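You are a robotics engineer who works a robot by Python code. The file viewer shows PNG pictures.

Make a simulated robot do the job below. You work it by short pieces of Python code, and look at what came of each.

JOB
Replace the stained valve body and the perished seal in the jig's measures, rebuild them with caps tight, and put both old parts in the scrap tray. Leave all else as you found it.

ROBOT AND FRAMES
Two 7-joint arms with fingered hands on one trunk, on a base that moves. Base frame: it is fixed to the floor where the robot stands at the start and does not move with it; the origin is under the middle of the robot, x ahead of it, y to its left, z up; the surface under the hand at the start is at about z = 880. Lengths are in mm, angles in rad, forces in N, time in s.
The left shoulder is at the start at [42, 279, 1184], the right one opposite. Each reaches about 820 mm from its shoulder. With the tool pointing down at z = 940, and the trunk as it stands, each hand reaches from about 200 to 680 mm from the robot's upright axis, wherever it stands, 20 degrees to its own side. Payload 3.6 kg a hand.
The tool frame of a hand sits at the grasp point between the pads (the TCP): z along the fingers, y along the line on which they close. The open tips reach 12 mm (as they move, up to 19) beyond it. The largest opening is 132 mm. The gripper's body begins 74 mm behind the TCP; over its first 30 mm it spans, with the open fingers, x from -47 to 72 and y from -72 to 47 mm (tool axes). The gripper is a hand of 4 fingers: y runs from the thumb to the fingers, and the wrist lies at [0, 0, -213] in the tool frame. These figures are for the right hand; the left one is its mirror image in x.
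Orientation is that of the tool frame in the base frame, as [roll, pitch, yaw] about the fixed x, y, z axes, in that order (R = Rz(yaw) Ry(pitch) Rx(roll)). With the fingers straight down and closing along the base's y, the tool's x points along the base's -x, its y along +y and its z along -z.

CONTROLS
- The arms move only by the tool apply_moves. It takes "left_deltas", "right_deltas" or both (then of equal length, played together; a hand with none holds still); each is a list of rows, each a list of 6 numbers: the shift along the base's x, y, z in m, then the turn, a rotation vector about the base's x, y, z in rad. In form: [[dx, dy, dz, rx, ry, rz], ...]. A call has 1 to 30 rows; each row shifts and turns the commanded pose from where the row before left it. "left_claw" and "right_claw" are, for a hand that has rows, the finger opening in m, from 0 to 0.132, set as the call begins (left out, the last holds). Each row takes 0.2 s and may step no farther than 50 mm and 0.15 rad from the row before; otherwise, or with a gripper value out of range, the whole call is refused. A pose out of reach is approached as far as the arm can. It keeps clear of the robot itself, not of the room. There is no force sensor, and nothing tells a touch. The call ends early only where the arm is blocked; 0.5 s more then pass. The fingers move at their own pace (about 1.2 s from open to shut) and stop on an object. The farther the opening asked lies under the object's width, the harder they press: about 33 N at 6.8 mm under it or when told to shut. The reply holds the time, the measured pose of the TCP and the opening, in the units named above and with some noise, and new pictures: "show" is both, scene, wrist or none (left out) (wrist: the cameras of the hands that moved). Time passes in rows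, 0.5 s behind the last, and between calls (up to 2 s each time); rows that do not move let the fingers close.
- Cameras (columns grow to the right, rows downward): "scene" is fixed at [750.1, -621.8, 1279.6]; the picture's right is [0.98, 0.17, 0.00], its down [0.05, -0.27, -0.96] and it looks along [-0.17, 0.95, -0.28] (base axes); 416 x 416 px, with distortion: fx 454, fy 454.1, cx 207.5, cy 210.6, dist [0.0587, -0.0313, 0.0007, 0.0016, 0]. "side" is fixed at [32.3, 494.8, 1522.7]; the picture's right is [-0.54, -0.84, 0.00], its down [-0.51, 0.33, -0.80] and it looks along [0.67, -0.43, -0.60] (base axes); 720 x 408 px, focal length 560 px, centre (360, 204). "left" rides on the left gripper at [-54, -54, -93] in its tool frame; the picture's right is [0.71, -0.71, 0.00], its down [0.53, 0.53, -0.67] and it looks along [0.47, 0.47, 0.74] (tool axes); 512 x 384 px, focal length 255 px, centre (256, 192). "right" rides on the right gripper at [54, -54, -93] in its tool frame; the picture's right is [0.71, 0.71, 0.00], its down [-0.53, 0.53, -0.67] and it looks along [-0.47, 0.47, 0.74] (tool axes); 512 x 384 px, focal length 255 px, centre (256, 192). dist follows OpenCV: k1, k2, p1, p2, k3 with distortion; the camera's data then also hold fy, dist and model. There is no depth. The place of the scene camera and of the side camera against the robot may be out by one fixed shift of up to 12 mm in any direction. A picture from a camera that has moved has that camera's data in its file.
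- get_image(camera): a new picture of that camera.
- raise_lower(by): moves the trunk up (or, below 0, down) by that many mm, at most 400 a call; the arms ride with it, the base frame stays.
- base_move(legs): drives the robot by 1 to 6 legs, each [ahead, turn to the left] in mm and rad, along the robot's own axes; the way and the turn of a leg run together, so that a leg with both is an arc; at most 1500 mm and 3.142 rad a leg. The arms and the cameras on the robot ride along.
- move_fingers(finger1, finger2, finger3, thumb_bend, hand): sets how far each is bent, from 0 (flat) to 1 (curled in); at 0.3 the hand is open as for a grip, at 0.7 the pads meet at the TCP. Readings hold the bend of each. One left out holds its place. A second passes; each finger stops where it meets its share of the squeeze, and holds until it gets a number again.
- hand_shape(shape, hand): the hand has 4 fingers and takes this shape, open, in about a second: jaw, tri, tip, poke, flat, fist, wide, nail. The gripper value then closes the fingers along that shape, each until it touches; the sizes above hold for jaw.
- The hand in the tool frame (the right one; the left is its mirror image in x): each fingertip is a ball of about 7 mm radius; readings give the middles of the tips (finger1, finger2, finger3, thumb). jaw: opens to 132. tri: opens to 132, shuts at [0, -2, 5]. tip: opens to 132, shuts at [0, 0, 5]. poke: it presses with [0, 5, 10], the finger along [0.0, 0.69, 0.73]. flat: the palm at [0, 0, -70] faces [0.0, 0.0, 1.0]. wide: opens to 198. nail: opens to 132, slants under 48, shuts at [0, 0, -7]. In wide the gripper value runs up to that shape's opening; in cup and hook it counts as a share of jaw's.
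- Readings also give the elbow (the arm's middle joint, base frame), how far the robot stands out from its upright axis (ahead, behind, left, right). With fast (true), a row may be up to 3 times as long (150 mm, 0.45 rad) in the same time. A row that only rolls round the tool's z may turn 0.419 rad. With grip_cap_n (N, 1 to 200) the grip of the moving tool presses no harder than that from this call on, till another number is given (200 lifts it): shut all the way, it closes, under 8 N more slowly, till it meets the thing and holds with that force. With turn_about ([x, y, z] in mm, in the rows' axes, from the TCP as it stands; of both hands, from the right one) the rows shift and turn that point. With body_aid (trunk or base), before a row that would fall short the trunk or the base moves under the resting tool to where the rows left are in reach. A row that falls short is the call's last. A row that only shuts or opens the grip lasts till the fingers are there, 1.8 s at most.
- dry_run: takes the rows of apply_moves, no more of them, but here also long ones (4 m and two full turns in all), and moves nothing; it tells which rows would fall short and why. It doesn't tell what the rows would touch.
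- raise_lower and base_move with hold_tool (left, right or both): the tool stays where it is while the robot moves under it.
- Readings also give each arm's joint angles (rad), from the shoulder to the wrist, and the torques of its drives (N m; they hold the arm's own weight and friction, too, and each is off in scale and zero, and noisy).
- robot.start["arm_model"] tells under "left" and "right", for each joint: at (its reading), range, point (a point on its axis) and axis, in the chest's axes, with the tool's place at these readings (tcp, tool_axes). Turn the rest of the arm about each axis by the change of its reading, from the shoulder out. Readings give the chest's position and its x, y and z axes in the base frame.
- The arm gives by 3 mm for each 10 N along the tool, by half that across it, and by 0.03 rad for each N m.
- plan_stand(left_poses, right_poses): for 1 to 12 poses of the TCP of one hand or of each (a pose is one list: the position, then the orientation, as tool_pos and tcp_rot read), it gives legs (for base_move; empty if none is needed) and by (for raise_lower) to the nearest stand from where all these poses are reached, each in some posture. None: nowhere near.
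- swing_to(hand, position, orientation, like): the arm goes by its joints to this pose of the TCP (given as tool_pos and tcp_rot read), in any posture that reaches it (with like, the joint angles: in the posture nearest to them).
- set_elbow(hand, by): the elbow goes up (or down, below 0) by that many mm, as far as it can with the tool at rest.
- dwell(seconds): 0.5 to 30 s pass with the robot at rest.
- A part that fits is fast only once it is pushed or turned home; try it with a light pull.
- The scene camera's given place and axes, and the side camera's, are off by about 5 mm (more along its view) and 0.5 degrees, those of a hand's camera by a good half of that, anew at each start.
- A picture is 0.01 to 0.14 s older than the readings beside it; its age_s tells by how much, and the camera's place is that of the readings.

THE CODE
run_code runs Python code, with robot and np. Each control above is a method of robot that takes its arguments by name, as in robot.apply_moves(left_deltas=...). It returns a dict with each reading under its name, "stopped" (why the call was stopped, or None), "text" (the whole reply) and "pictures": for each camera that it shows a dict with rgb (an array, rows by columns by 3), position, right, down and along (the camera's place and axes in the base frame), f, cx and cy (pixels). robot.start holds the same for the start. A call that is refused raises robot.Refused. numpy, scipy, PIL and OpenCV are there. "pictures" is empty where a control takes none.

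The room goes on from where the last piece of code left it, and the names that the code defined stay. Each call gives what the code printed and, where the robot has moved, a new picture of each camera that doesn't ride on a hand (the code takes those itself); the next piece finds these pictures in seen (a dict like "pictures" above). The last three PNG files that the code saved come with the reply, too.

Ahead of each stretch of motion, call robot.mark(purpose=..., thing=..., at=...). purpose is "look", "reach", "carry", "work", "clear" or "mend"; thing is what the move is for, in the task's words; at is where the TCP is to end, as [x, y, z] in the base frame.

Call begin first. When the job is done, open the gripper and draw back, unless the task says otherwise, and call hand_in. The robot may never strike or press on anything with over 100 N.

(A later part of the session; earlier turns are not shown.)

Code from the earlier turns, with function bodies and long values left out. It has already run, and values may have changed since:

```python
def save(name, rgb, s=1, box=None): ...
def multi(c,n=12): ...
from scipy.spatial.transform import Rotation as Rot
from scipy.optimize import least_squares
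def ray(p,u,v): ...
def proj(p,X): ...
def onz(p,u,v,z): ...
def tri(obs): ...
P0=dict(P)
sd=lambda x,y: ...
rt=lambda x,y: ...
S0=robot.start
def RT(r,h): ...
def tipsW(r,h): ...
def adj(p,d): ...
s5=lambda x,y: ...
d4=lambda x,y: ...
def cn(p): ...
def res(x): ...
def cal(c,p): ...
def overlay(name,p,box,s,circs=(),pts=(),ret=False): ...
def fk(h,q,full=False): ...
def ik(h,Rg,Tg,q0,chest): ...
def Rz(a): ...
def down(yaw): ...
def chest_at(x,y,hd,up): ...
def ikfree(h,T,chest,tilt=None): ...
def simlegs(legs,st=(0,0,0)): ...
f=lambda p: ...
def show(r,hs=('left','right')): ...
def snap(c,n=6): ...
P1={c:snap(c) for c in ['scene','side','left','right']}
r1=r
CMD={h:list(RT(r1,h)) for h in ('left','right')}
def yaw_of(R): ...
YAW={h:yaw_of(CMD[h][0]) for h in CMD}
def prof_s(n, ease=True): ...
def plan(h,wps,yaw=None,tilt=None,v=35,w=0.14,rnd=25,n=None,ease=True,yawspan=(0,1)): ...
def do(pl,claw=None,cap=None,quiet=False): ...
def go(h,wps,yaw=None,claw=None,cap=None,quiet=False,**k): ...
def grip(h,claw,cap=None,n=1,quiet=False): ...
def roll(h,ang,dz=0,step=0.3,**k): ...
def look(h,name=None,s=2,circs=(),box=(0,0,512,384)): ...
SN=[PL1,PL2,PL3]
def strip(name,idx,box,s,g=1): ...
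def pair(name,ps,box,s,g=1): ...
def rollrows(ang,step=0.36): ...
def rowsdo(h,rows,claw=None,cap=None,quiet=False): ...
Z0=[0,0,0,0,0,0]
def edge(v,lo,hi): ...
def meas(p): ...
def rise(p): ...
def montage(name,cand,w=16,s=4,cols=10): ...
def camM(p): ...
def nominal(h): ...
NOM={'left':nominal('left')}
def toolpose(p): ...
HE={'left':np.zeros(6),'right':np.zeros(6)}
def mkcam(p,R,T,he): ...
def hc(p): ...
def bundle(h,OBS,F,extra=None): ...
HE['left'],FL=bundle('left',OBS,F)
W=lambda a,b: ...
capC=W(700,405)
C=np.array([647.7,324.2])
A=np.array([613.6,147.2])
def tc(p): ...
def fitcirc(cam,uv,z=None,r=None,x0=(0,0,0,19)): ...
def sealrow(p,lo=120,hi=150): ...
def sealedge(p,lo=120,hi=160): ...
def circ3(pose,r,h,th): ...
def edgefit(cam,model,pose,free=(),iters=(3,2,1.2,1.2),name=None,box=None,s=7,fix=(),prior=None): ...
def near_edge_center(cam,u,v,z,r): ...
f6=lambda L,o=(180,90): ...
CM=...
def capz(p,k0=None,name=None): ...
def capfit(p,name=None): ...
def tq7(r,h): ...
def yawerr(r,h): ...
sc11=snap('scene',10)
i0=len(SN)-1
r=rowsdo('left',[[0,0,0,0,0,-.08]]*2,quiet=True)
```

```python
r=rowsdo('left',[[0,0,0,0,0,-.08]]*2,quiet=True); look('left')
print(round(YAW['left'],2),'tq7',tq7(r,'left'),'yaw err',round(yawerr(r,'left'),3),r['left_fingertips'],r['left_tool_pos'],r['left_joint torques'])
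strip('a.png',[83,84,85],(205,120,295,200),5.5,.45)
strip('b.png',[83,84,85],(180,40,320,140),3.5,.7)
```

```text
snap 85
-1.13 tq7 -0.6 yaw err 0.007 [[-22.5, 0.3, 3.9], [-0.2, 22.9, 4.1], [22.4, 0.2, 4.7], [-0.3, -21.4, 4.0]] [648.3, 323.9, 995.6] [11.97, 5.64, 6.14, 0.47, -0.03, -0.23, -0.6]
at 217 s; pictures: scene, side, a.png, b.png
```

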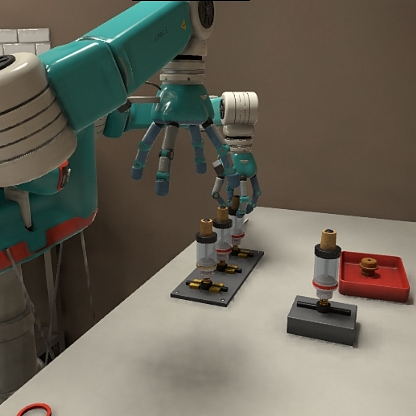

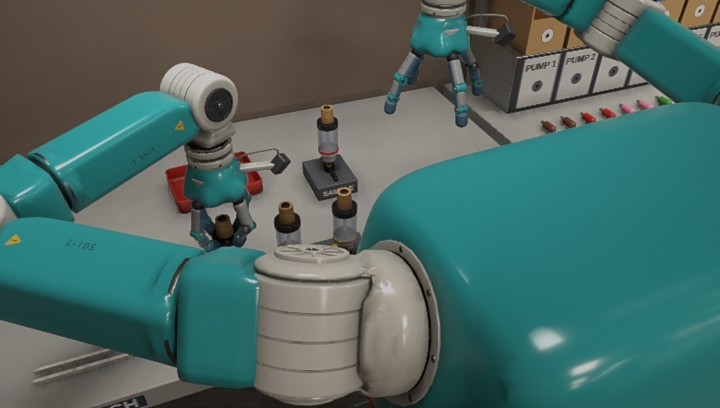

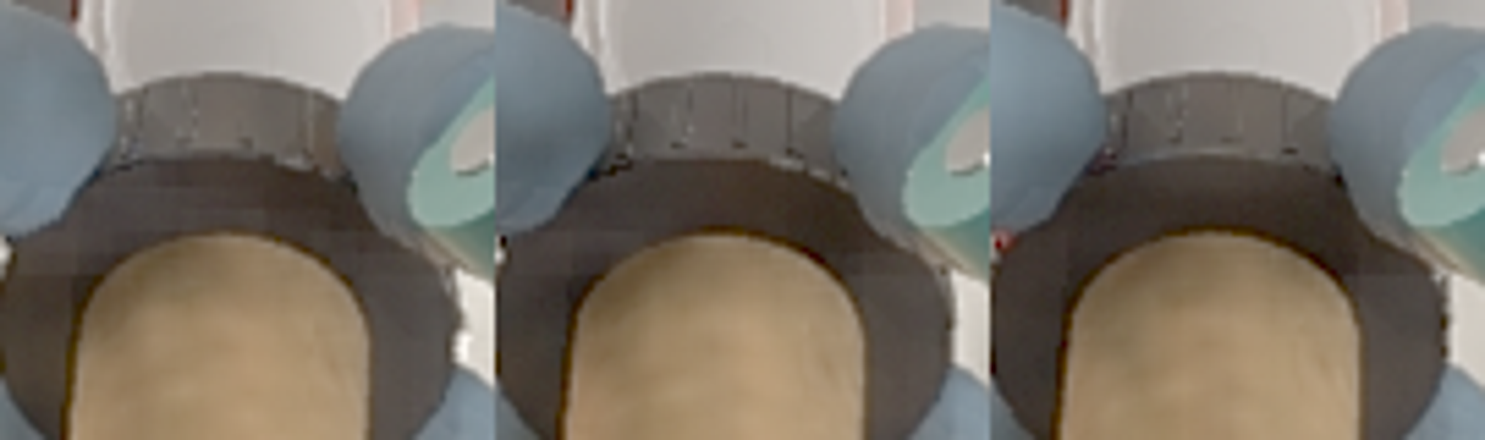

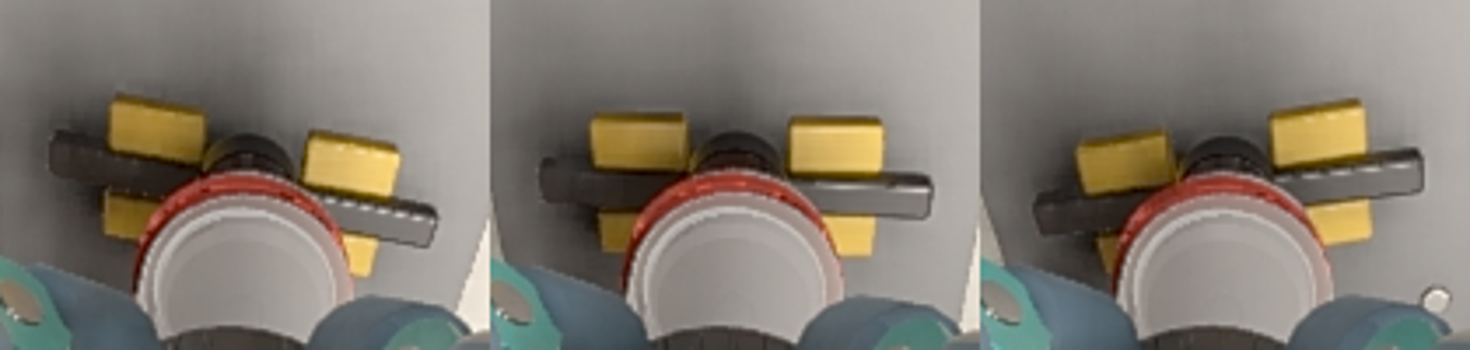

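```python
r=rowsdo('left',[[0,0,0,0,0,-.1]]*3,quiet=True); look('left')
print(round(YAW['left'],2),'tq7',tq7(r,'left'),'yaw err',round(yawerr(r,'left'),3),r['left_fingertips'],r['left_tool_pos'],r['left_joint torques'])
strip('a.png',[84,85,86],(205,120,295,240),5.5,.45)
```

```text
snap 86
-1.43 tq7 -0.79 yaw err 0.016 [[-22.5, 0.3, 3.9], [-0.2, 22.9, 4.1], [22.4, 0.2, 4.7], [-0.3, -21.4, 4.0]] [648.2, 324.3, 995.8] [11.93, 5.67, 6.12, 0.49, 0.07, -0.09, -0.79]
at 218 s; pictures: scene, side, a.png
```

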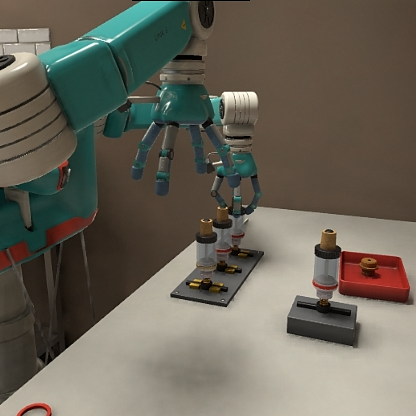

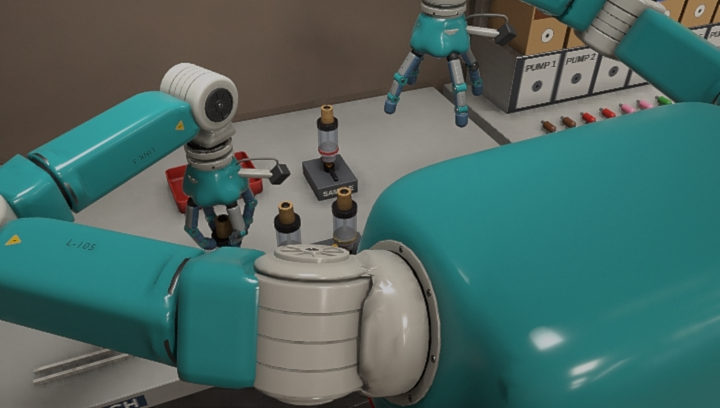

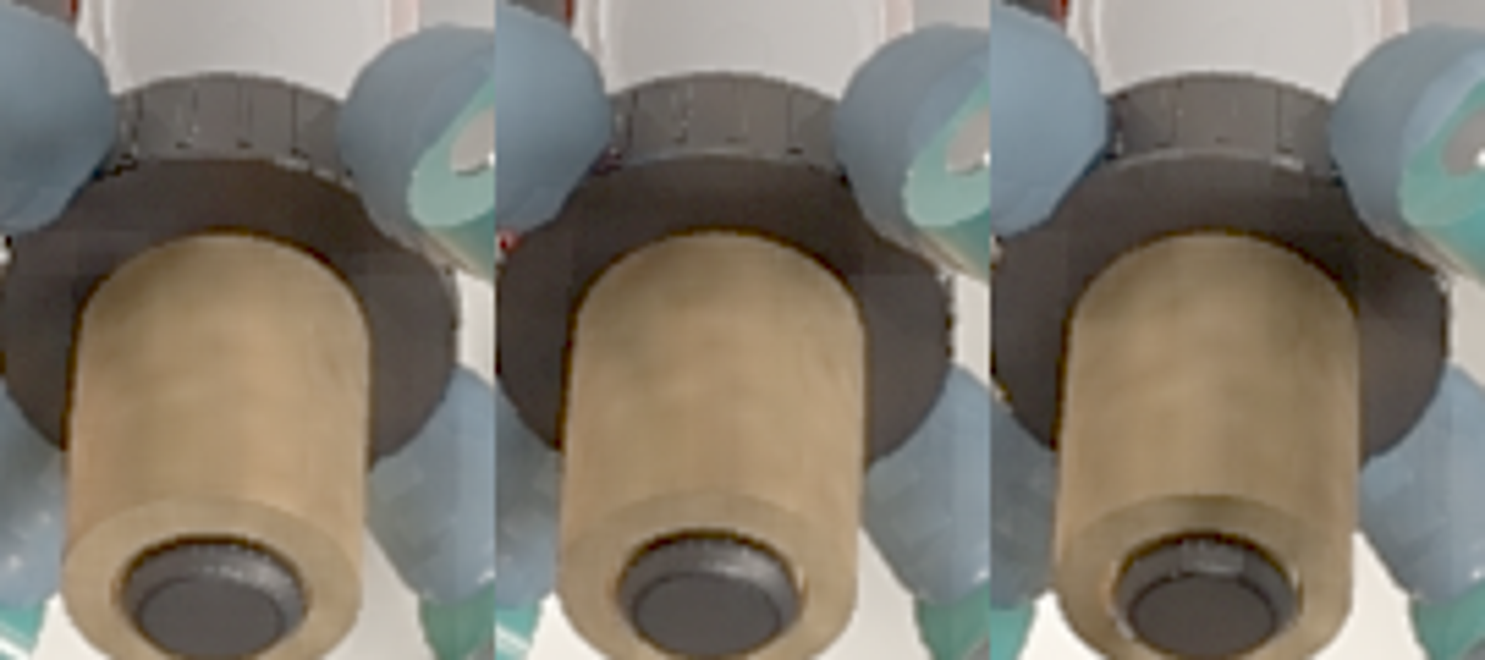

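```python
r=rowsdo('left',[[0,0,0,0,0,-.1]]*3,quiet=True); look('left')
print(round(YAW['left'],2),'tq7',tq7(r,'left'),'yaw err',round(yawerr(r,'left'),3),r['left_fingertips'],r['left_tool_pos'],r['left_joint torques'])
strip('a.png',[85,86,87],(205,120,295,240),5.5,.45)
```

```text
snap 87
-1.73 tq7 -1.03 yaw err 0.021 [[-22.5, 0.3, 3.9], [-0.2, 22.9, 4.1], [22.4, 0.2, 4.7], [-0.3, -21.4, 4.0]] [648.5, 324.4, 995.8] [11.0, 4.61, 5.15, 0.74, 0.15, -0.11, -1.03]
at 219 s; pictures: scene, side, a.png
```

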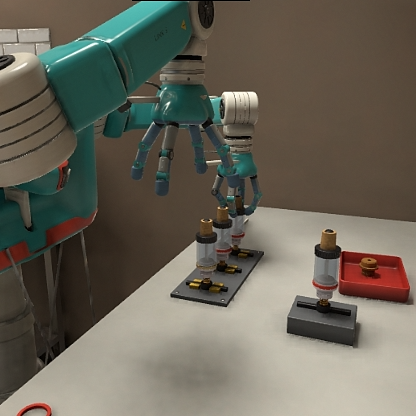

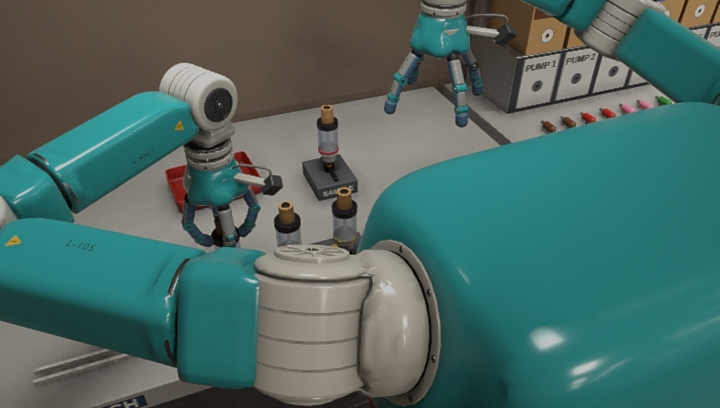

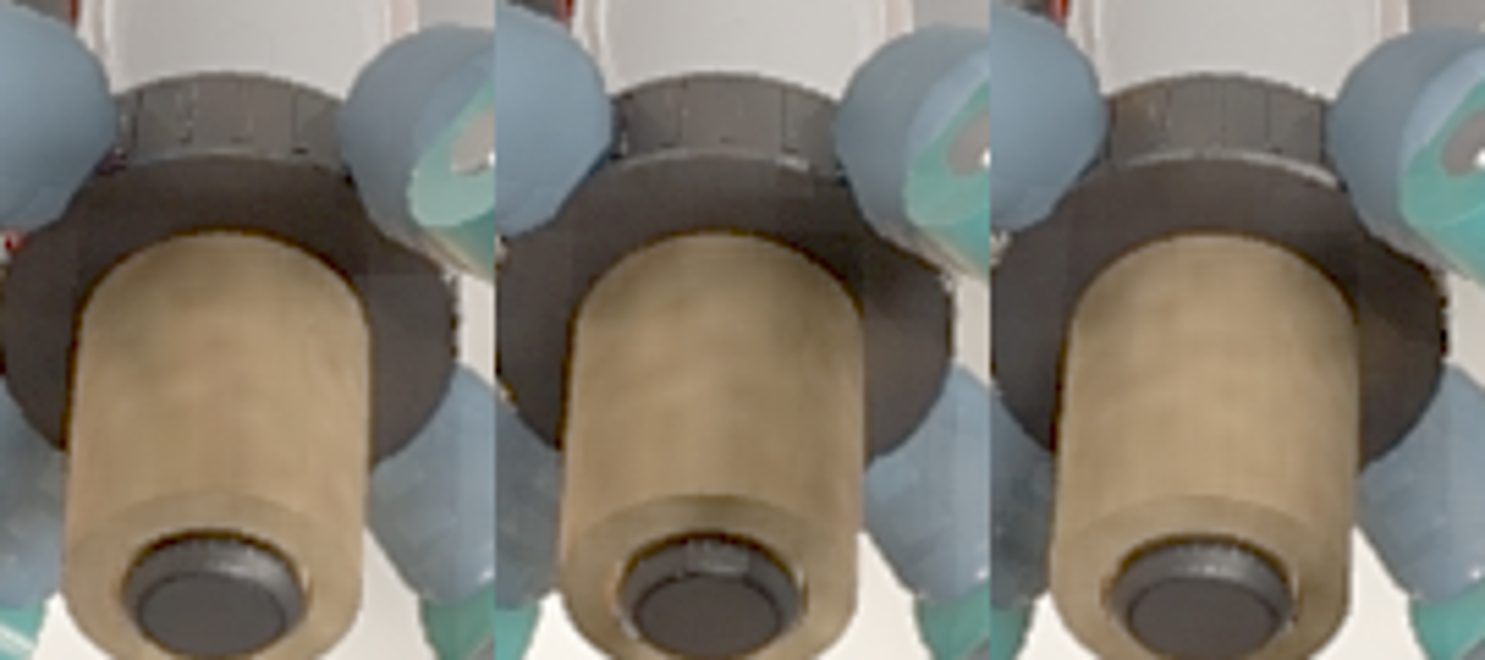

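```python
for p,rr in ((P0['right'],S0),(P1['right'],r1)):
    p['h']='right'; p['r']=rr; SN.append(p)
iR0,iR1=len(SN)-2,len(SN)-1
oL,ML=NOM['left']
oR=oL*[-1,1,1]; MR=np.diag([-1,1,1])@ML@np.diag([-1,1,1]); NOM['right']=(oR,MR); print(nominal('right'),NOM['right'])
OR=[(iR0,'s1',210+435/8,170+145/8),(iR0,'s2',210+115/8,170+306/8),(iR0,'s3',210+910/8,170+688/8),(iR0,'V',210+828/8,170+925/8),(iR0,'A',210+352/8,170+838/8),(iR0,'B',210+594/8,170+1020/8),(iR0,'C',210+784/8,170+1168/8),
(iR1,'s1',899/2.5,196/2.5),(iR1,'s2',754/2.5,308/2.5),(iR1,'s4',949/2.5,529/2.5),(iR1,'A',939/2.5,452/2.5)]
FR=dict(FL); FR.update(A=np.array([*A,1022.3]),B=np.array([*(A+C)/2,1022.3]),C=np.array([*C,1022.3]))
def bundle_fixed(h,OBS,F,sig=.7):
    ids=sorted({o[0] for o in OBS}); TP={i:toolpose(SN[i]) for i in ids}
    def res(x):
        he=x[:6];d=x[6:].reshape(-1,6)
        cam={i:mkcam(SN[i],Rot.from_rotvec(d[k,3:]).as_matrix()@TP[i][0],TP[i][1]+d[k,:3],he) for k,i in enumerate(ids)}
        return np.concatenate([he[:3]/3,he[3:]/.005,(d[:,:3]/.5).ravel(),(d[:,3:]/.002).ravel()]+[(proj(cam[i],F[n])[0]-(u,v))/sig for i,n,u,v in OBS])
    o=least_squares(res,np.zeros(6+6*len(ids)),x_scale='jac'); print(o.cost,o.x[:6].round(4),np.sqrt(np.diag(np.linalg.inv(o.jac.T@o.jac)))[:6].round(4)); return o.x[:6]
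HE['right']=bundle_fixed('right',OR,FR)
scc=cal('scene',P0['scene']); sdc=cal('side',P0['side'])
print(onz(sdc,480+340/4,60+686/4,884),onz(scc,86/2.5,1030/2.5,884))
RING=np.array([470.,-211])
T=CMD['left'][1]; a=A+[.6,1.2]
PLn=plan('left',[[T[0],T[1],1052],[*a,1052],[*a,1010]],yaw=-2.88,rnd=14,yawspan=(.1,.9),v=30)
PRn=plan('right',[[*RING,1020],[*RING,975]],yaw=-.19,rnd=40,v=35)
print(len(PLn[0]),len(PRn[0]))
print(robot.dry_run(left_deltas=PLn[0]+[[0,0,-.015,0,0,0],[0,0,0,0,0,2.8],[0,0,0,0,0,2.85]])['text'])
print(robot.dry_run(right_deltas=PRn[0]+[[0,0,-.095,0,0,0],[0,0,.17,0,0,0],[*(A-RING)/1000,0,0,0,0],[0,0,-.12,0,0,0]])['text'])
```

```text
(array([ 53.26050574, -53.27269297, -91.91046347]), array([[ 0.70771982, -0.52359794, -0.47431829],
       [ 0.7064918 ,  0.52584482,  0.47366292],
       [ 0.00140889, -0.67032262,  0.74206846]])) (array([ 54.03631615, -53.8076598 , -92.43523856]), array([[ 0.70727237, -0.52584499, -0.47249639],
       [ 0.70694114,  0.52619681,  0.4726004 ],
       [ 0.00011154, -0.66828434,  0.74390592]]))
6.760531901233869 [-2.0597  4.5784  5.236  -0.0006 -0.0029  0.0009] [1.2346 1.198  1.3349 0.0029 0.0031 0.0027]
[ 470.06455978 -213.35169358  884.        ] [ 468.49035035 -209.36965468  884.        ]
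14 12
every row is in reach
left fingertips at the last pose, as now bent (base frame): [[593.0, 156.0, 993.0], [605.0, 126.0, 993.0], [634.0, 140.0, 992.0], [621.0, 167.0, 993.0]]
every row is in reach
right fingertips at the last pose, as now bent (base frame): [[542.0, 161.0, 926.0], [626.0, 218.0, 926.0], [684.0, 134.0, 926.0], [599.0, 76.0, 926.0]]
at 219 s; pictures: scene, side
```

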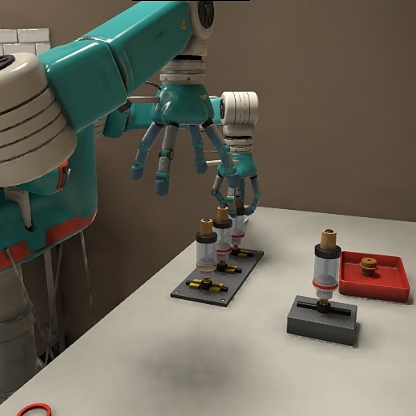

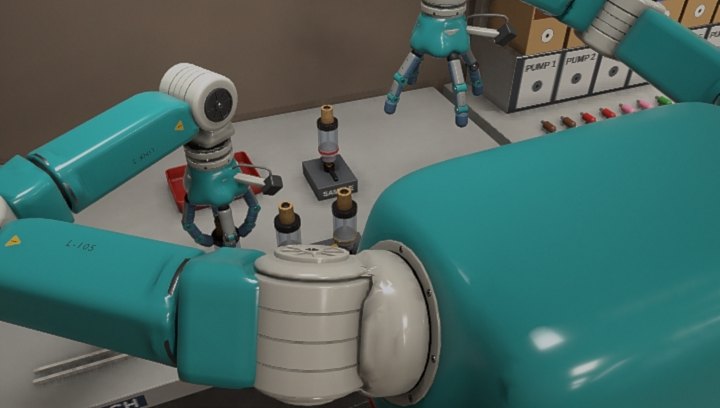

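```python
print(PLn[1][1],PLn[1][2],len(PLn[0]),PRn[1][1],PRn[1][2],len(PRn[0]))
T=np.array(CMD['left'][1]);U=np.array(CMD['right'][1])
for i in range(max(len(PLn[0]),len(PRn[0]))):
    if i<len(PLn[0]): T=T+np.array(PLn[0][i][:3])*1000
    if i<len(PRn[0]): U=U+np.array(PRn[0][i][:3])*1000
    print(T.round(0),U.round(0),round(np.linalg.norm((T-U)[:2])))
```

```text
[ 614.2  148.4 1010. ] -2.88 14 [ 470. -211.  975.] -0.19 12
[ 649.  325. 1000.] [ 605.  -15. 1134.] 343
[ 649.  325. 1012.] [ 596.  -28. 1126.] 357
[ 649.  325. 1031.] [ 583.  -47. 1115.] 378
[ 648.  317. 1051.] [ 565.  -73. 1100.] 398
[ 643.  293. 1052.] [ 547.  -99. 1085.] 403
[ 638.  269. 1052.] [ 530. -124. 1070.] 408
[ 633.  245. 1052.] [ 512. -150. 1055.] 413
[ 628.  221. 1052.] [ 494. -176. 1040.] 418
[ 624.  197. 1052.] [ 478. -200. 1023.] 423
[ 619.  172. 1052.] [ 470. -211. 1001.] 411
[ 615.  150. 1046.] [ 470. -211.  984.] 389
[ 614.  148. 1028.] [ 470. -211.  975.] 387
[ 614.  148. 1016.] [ 470. -211.  975.] 387
[ 614.  148. 1010.] [ 470. -211.  975.] 387
at 219 s; pictures: none, as the robot has not moved
```

```python
robot.mark(purpose='clear',thing="cap of the rebuilt measure",at=[649,325,1052])
grip('left',56)
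robot.mark(purpose='reach',thing="cap of the measure with the perished seal (left); spare seal (right)",at=[614,148,1010])
r=do({'left':PLn,'right':PRn})
pl=look('left','a.png',2,[(A[0],A[1],995.5,19.6),(A[0],A[1],984.5,19.6)]) if False else look('left')
pr=look('right')
overlay('a.png',hc(pl),(0,0,512,384),2,[(A[0],A[1],995.5,19.6),(A[0],A[1],984.5,19.6)])
overlay('b.png',hc(pr),(0,0,512,384),2,[(RING[0],RING[1],885.5,19.5),(RING[0],RING[1],885.5,15.3)])
```

```text
left t 220.8 rows 1 pos [648.2 324.4 995.5] err [-1.  -0.7  1.5] rot err [-0.002  0.002 -0.006] yaw -1.73 open 55.3
   q [ 1.1   1.21 -0.91  2.05 -1.56  1.67 -2.09] tq [10.82, 4.96, 4.92, -0.14, 0.11, -0.05, -0.2]
   tips [[-34.2, -0.5, 5.4], [0.2, 34.7, 5.4], [34.5, 0.3, 5.3], [0.0, -33.9, 5.9]] mid [648.4 324.5 990. ]
left t 224.6 rows 14 pos [ 614.   148.4 1012.7] err [-0.2  0.   2.7] rot err [-0.002 -0.002 -0.005] yaw -2.88 open 55.8
   q [ 1.44  0.73 -1.09  1.92 -1.54  1.7  -2.83] tq [12.26, 4.08, 5.01, -0.13, 0.13, -0.01, -0.19]
   tips [[-34.2, -0.5, 5.4], [0.2, 34.7, 5.4], [34.5, 0.3, 5.3], [0.0, -33.9, 5.9]] mid [ 614.2  148.3 1007.2]
right t 224.6 rows 14 pos [ 467.4 -211.6  975.8] err [-2.6 -0.6  0.8] rot err [ 0.003 -0.002  0.001] yaw -0.19 open 132.0
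   q [ 1.18  1.36 -1.06  2.44  1.61 -1.52 -0.2 ] tq [8.69, 5.05, 4.31, 0.49, 0.06, -0.19, -0.1]
   tips [[71.3, 0.3, 4.9], [-0.4, 71.6, 5.1], [-72.5, 0.1, 4.3], [0.7, -72.5, 5.1]] mid [ 467.6 -211.7  970.9]
snap 90
snap 91
at 225 s; pictures: scene, side, a.png, b.png
```

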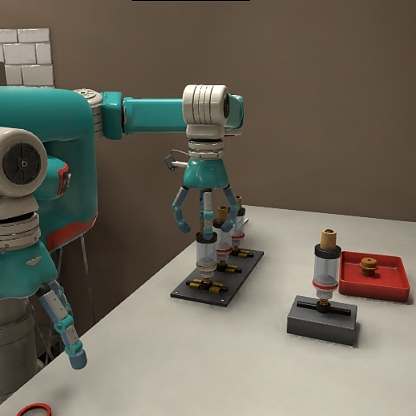

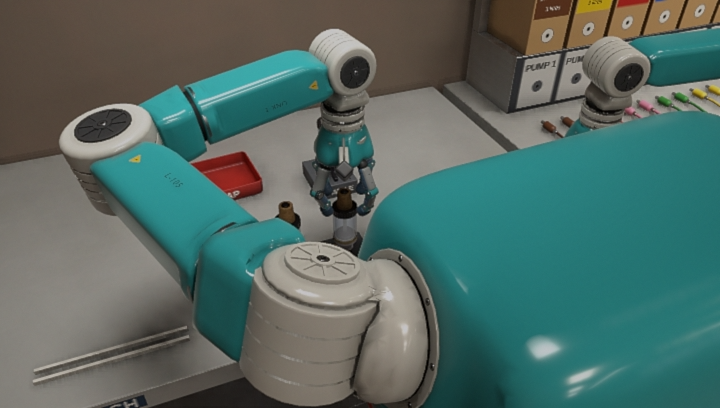

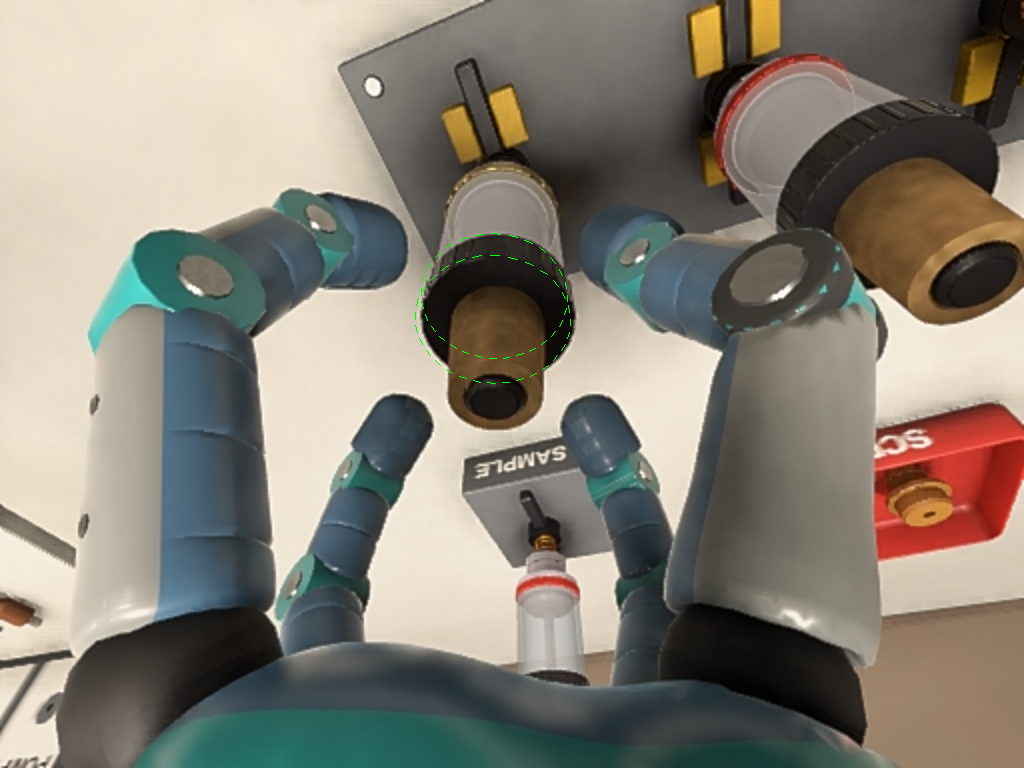

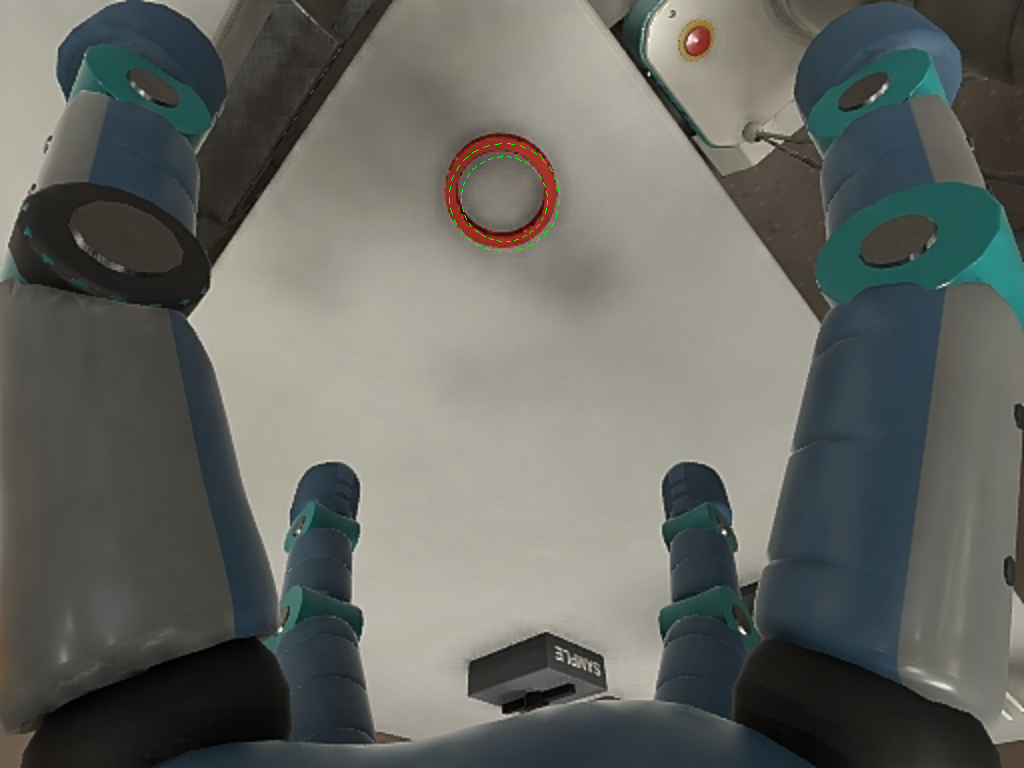

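```python
k,_=edgefit(hc(pl),CM,[A[0],A[1],984.5,0,0],iters=(3,2,1.5,1.2),name='a.png',box=(180,60,320,230),s=5)
print(k)
overlay('b.png',hc(pl),(200,60,300,130),10,[])
```

```text
pose [613.786 148.549 985.453   0.007   0.014] rms 0.18 [(19.6, 0), (np.float64(19.22), 10.5), (np.float64(10.23), np.float64(36.52)), (12, np.float64(11.37))]
[613.78588197 148.5488432  985.45265482   0.00670091   0.01445709]
at 225 s; pictures: a.png, b.png
```

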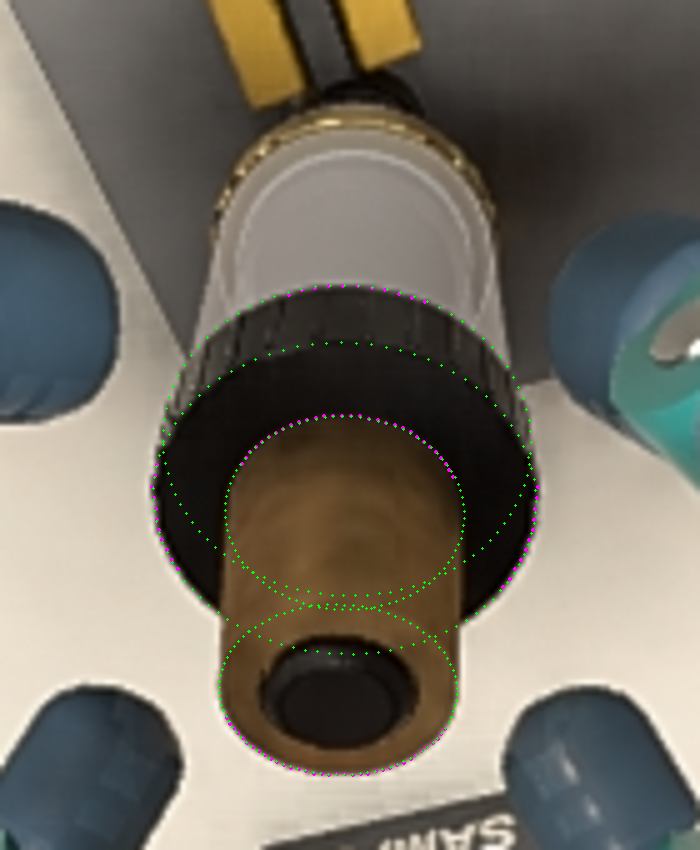

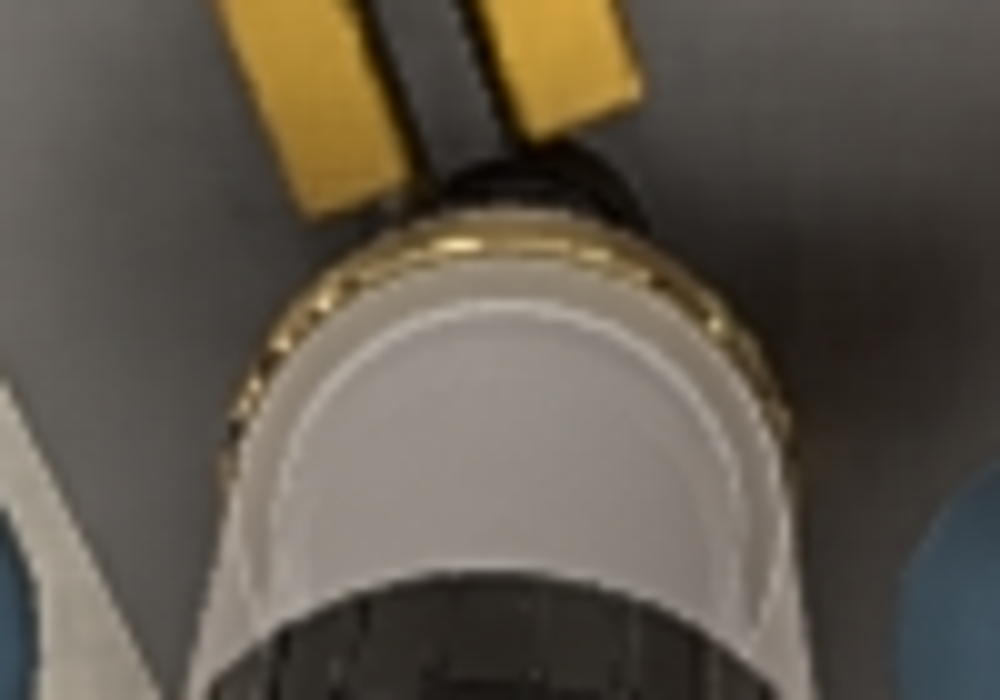

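```python
robot.mark(purpose='reach',thing="cap of the measure with the perished seal",at=[614,148,997])
go('left',[[614.2,148.5,995.3]],v=7)
r=grip('left',25,cap=200)
p=look('left'); capfit(p)
overlay('a.png',hc(p),(0,0,512,384),2,[])
```

```text
left t 225.6 rows 4 pos [612.5 148.7 997.1] err [-1.7  0.2  1.8] rot err [-0.003  0.    -0.005] yaw -2.88 open 55.8
   q [ 1.41  0.73 -1.11  1.93 -1.57  1.68 -2.83] tq [12.33, 4.0, 4.96, -0.25, 0.01, -0.12, -0.24]
   tips [[-34.2, -0.5, 5.4], [0.2, 34.7, 5.4], [34.5, 0.3, 5.3], [0.0, -33.9, 5.9]] mid [612.7 148.6 991.6]
left t 226.9 rows 1 pos [612.8 148.6 996.9] err [-1.4  0.1  1.6] rot err [-0.002  0.002  0.003] yaw -2.88 open 37.6
   q [ 1.41  0.73 -1.11  1.93 -1.57  1.68 -2.83] tq [13.17, 3.63, 5.76, 0.02, 0.07, 0.06, -0.33]
   tips [[-21.9, 0.8, 2.7], [0.0, 23.9, 4.7], [23.2, -0.3, 3.7], [0.0, -21.9, 2.7]] mid [613.3 148.1 993.5]
snap 92
cap [ -0.41   0.44 -10.99   0.     0.  ] rms 0.29 bottom [613.6 148.  986.1]
at 227 s; pictures: scene, side, a.png
```

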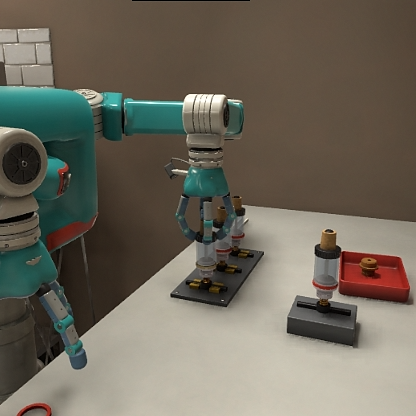

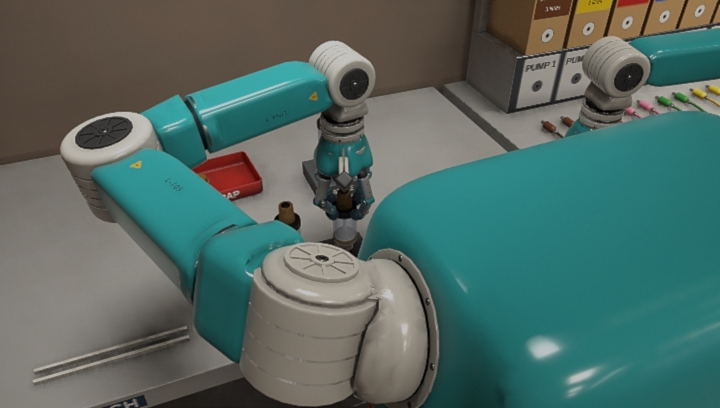

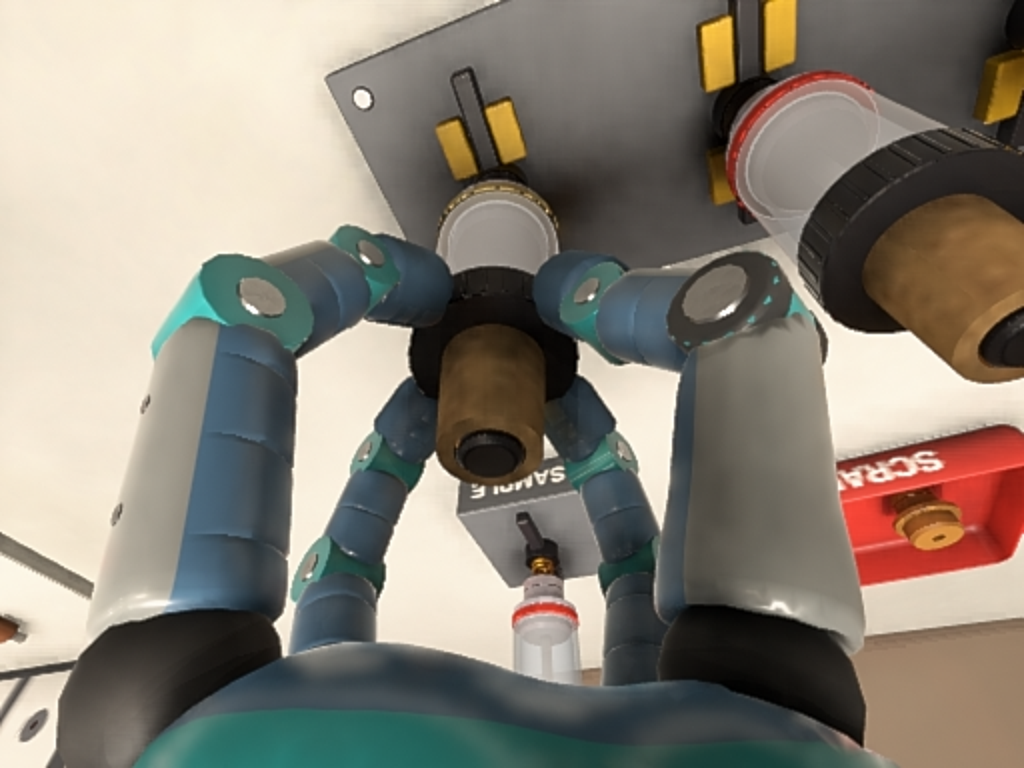

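```python
robot.mark(purpose='work',thing="unscrew the cap of the measure with the perished seal",at=[614,148,997])
r=rowsdo('left',[[0,0,0,0,0,.06],[0,0,0,0,0,.08]],quiet=True); print(tq7(r,'left'),yawerr(r,'left'))
rows=rollrows(5.51,.41)
for w in rows: w[2]=0.0007/len(rows)
r=rowsdo('left',rows); print(tq7(r,'left'),yawerr(r,'left'))
p=look('left'); capfit(p)
overlay('a.png',hc(p),(0,0,512,384),2,[])
```

```text
0.06 -0.01559265029381026
left t 231.7 rows 17 pos [612.8 147.7 996.1] err [-1.4 -0.8  0.1] rot err [ 0.005  0.    -0.004] yaw 2.77 open 37.9
   q [ 1.42  0.73 -1.12  1.93 -1.56  1.68  2.82] tq [13.46, 3.12, 5.39, 0.32, 0.25, -0.05, -0.23]
   tips [[-21.9, 0.8, 2.7], [0.3, 21.9, 3.3], [23.2, -0.3, 3.7], [-0.3, -22.5, 4.7]] mid [613.1 147.6 992.5]
-0.23 -0.0044119298478636155
snap 93
cap [ -0.54   0.22 -11.14  -0.01   0.01] rms 0.22 bottom [612.8 147.7 985.9]
at 232 s; pictures: scene, side, a.png
```

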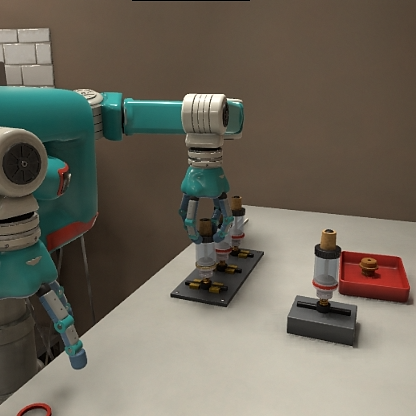

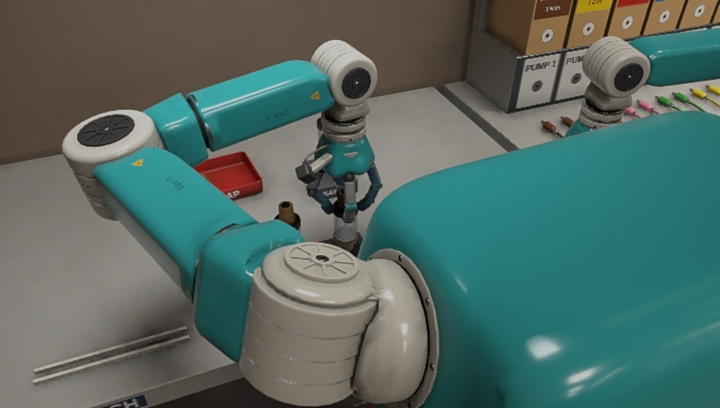

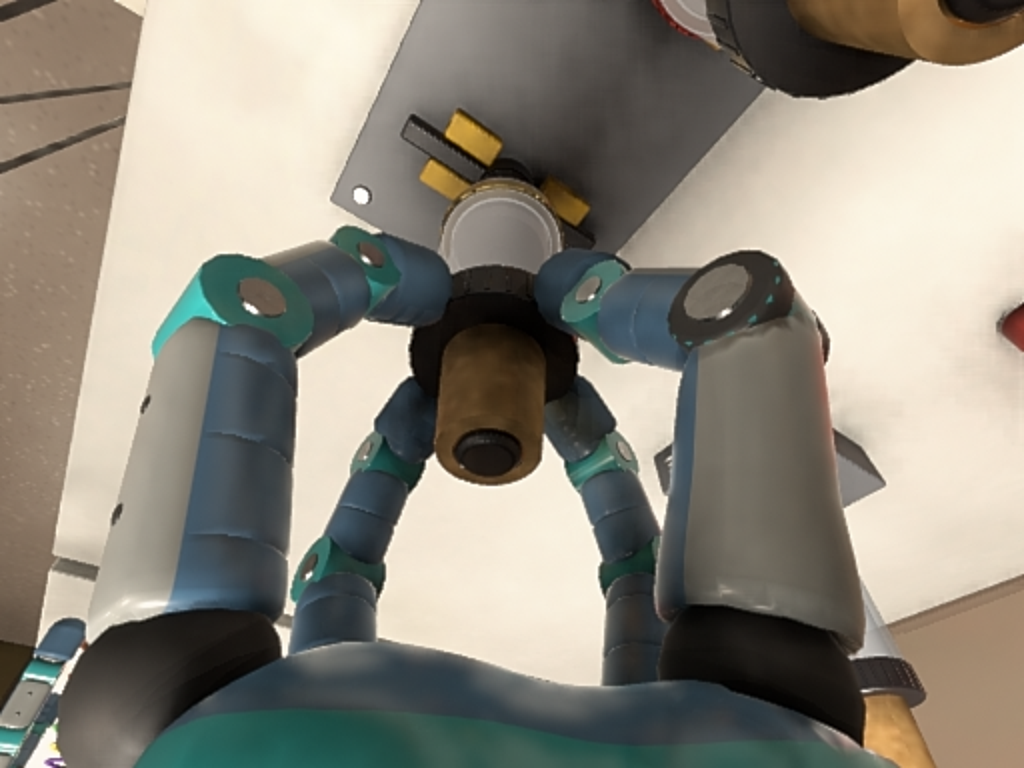

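```python
def unscrew_stroke(ang=5.65,rise=0.8):
    rowsdo('left',[Z0,Z0]+rollrows(-ang,.41),claw=56,quiet=True)
    r=grip('left',25,cap=200,quiet=True)
    rows=rollrows(ang,.41)
    for w in rows: w[2]=rise/1000/len(rows)
    r=rowsdo('left',rows,quiet=True)
    print(RT(r,'left')[1].round(1),CMD['left'][1].round(1),r['left_opening'],tq7(r,'left'),round(yawerr(r,'left'),3),r['stopped'])
    return r
for i in range(3):
    r=unscrew_stroke()
    p=look('left'); capfit(p)
    if r['stopped']: break
overlay('a.png',hc(p),(0,0,512,384),2,[])
```

```text
[613.5 148.2 997.6] [614.2 148.5 996.8] 34.0 -0.1 -0.007 None
snap 94
cap [ -0.52   0.41 -10.55  -0.01   0.01] rms 0.26 bottom [613.7 147.6 987.1]
[613.3 147.8 997.2] [614.2 148.5 997.6] 38.1 -0.19 -0.005 None
snap 95
cap [-0.44 -0.4  -9.28  0.01  0.01] rms 0.26 bottom [613.8 148.  988.1]
[613.3 148.8 997. ] [614.2 148.5 998.4] 37.9 -0.12 -0.007 None
snap 96
cap [-0.49  0.13 -7.86  0.02  0.01] rms 0.27 bottom [613.6 148.2 989.2]
at 262 s; pictures: scene, side, a.png
```

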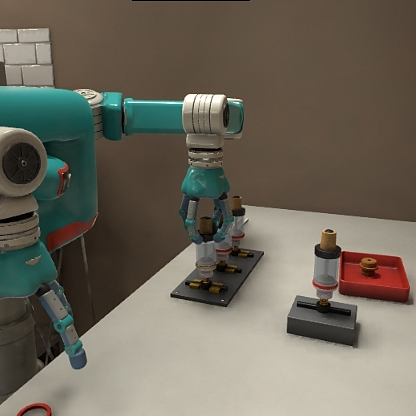

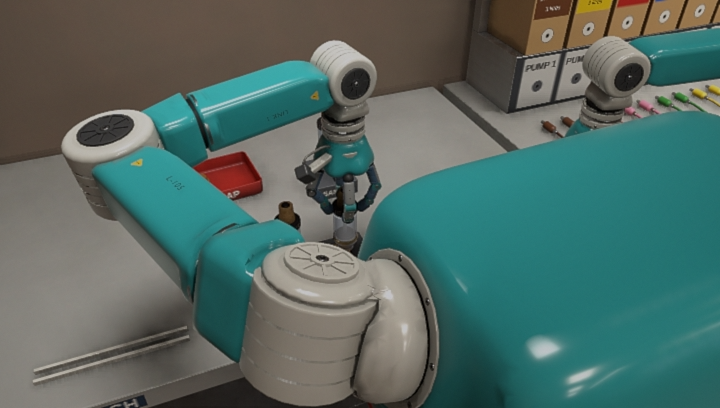

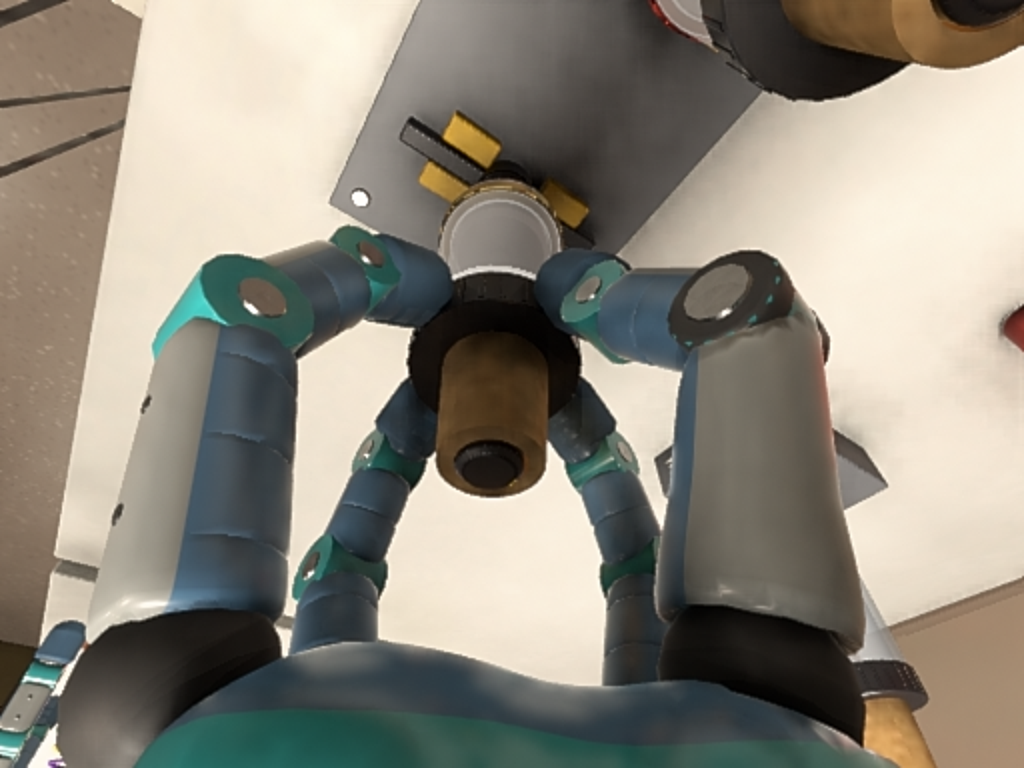

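```python
rows=rollrows(-5.65,.41)
for w in rows: w[2]=0.003/len(rows)
rowsdo('left',[Z0,Z0]+rows,claw=56,quiet=True)
r=grip('left',25,cap=200,quiet=True)
p=look('left'); capfit(p); p0=p
rows=rollrows(5.65,.41); n=len(rows)
for i,w in enumerate(rows): w[2]=0.001/n+(0.003/5 if i>=n-5 else 0)
r=rowsdo('left',rows)
p=look('left'); capfit(p)
def sealA(p,name=None):
    c=hc(p); return c
overlay('a.png',hc(p),(150,30,350,260),4,[(A[0],A[1],937.3,19.5),(A[0],A[1],932.3,19.5)])
overlay('b.png',hc(SN[96]),(150,30,350,260),4,[(A[0],A[1],937.3,19.5),(A[0],A[1],932.3,19.5)])
```

```text
snap 97
cap [ -0.22  -0.63 -10.02   0.01  -0.  ] rms 0.28 bottom [613.9 147.2 989.9]
left t 271.8 rows 17 pos [ 612.9  147.2 1005.7] err [-1.3 -1.3  0.3] rot err [ 0.003  0.005 -0.005] yaw 2.77 open 37.9
   q [ 1.44  0.74 -1.13  1.92 -1.53  1.67  2.81] tq [12.84, 4.0, 5.26, 0.01, 0.24, 0.05, -0.24]
   tips [[-22.2, 0.5, 3.9], [0.4, 22.5, 3.9], [23.3, -0.2, 4.3], [0.2, -22.5, 5.0]] mid [ 613.2  147.  1001.4]
snap 98
cap [ 0.4  -1.2  -9.94 -0.02 -0.03] rms 0.48 bottom [613.2 149.1 995.7]
at 272 s; pictures: scene, side, a.png, b.png
```

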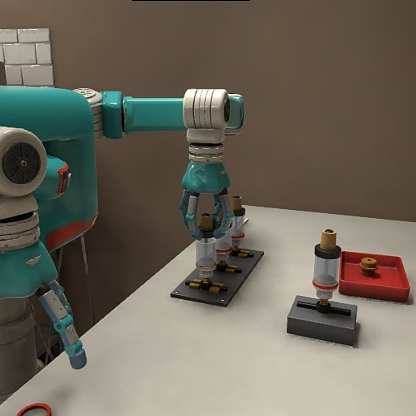

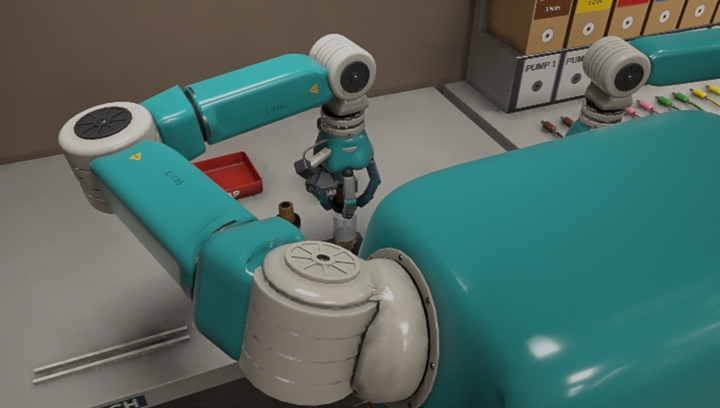

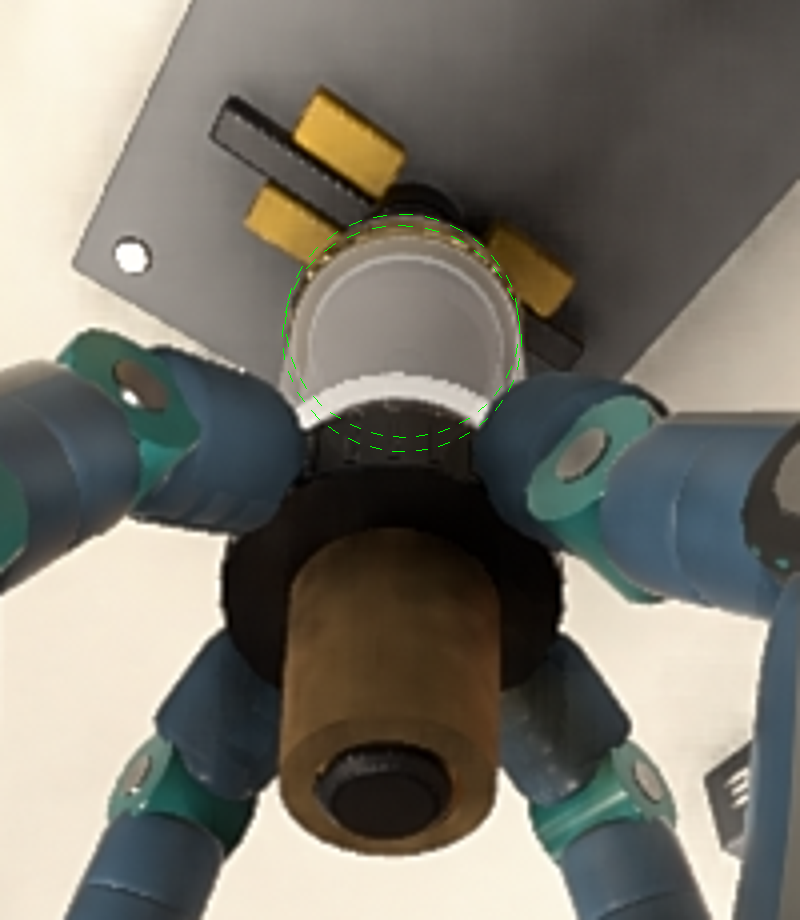

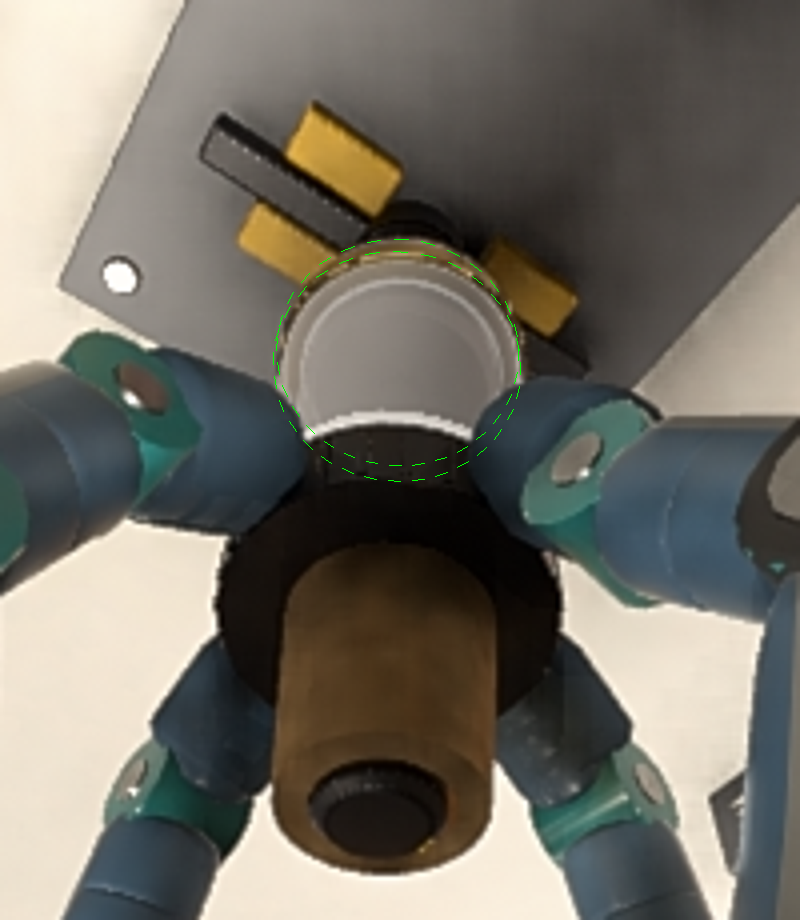

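```python
robot.mark(purpose='carry',thing="cap, to the bench beside the jig",at=[capC[0],capC[1],893])
r=go('left',[[614.4,148.8,1017]],v=5)
p=look('left'); capfit(p)
overlay('a.png',hc(p),(150,30,350,260),4,[(A[0],A[1],937.3,19.5),(A[0],A[1],932.3,19.5)])
```

```text
left t 273.1 rows 4 pos [ 612.8  147.6 1016.9] err [-1.6 -1.2 -0.1] rot err [ 0.002  0.007 -0.008] yaw 2.77 open 37.9
   q [ 1.46  0.74 -1.12  1.92 -1.51  1.69  2.81] tq [13.06, 3.23, 5.14, -0.39, 0.1, 0.02, -0.15]
   tips [[-22.2, 0.5, 3.9], [0.4, 22.5, 3.9], [23.3, -0.2, 4.3], [0.2, -22.5, 5.0]] mid [ 613.1  147.4 1012.6]
snap 99
cap [-0.13 -0.65 -9.82  0.01 -0.  ] rms 0.22 bottom [ 612.8  148.2 1007.3]
at 273 s; pictures: scene, side, a.png
```

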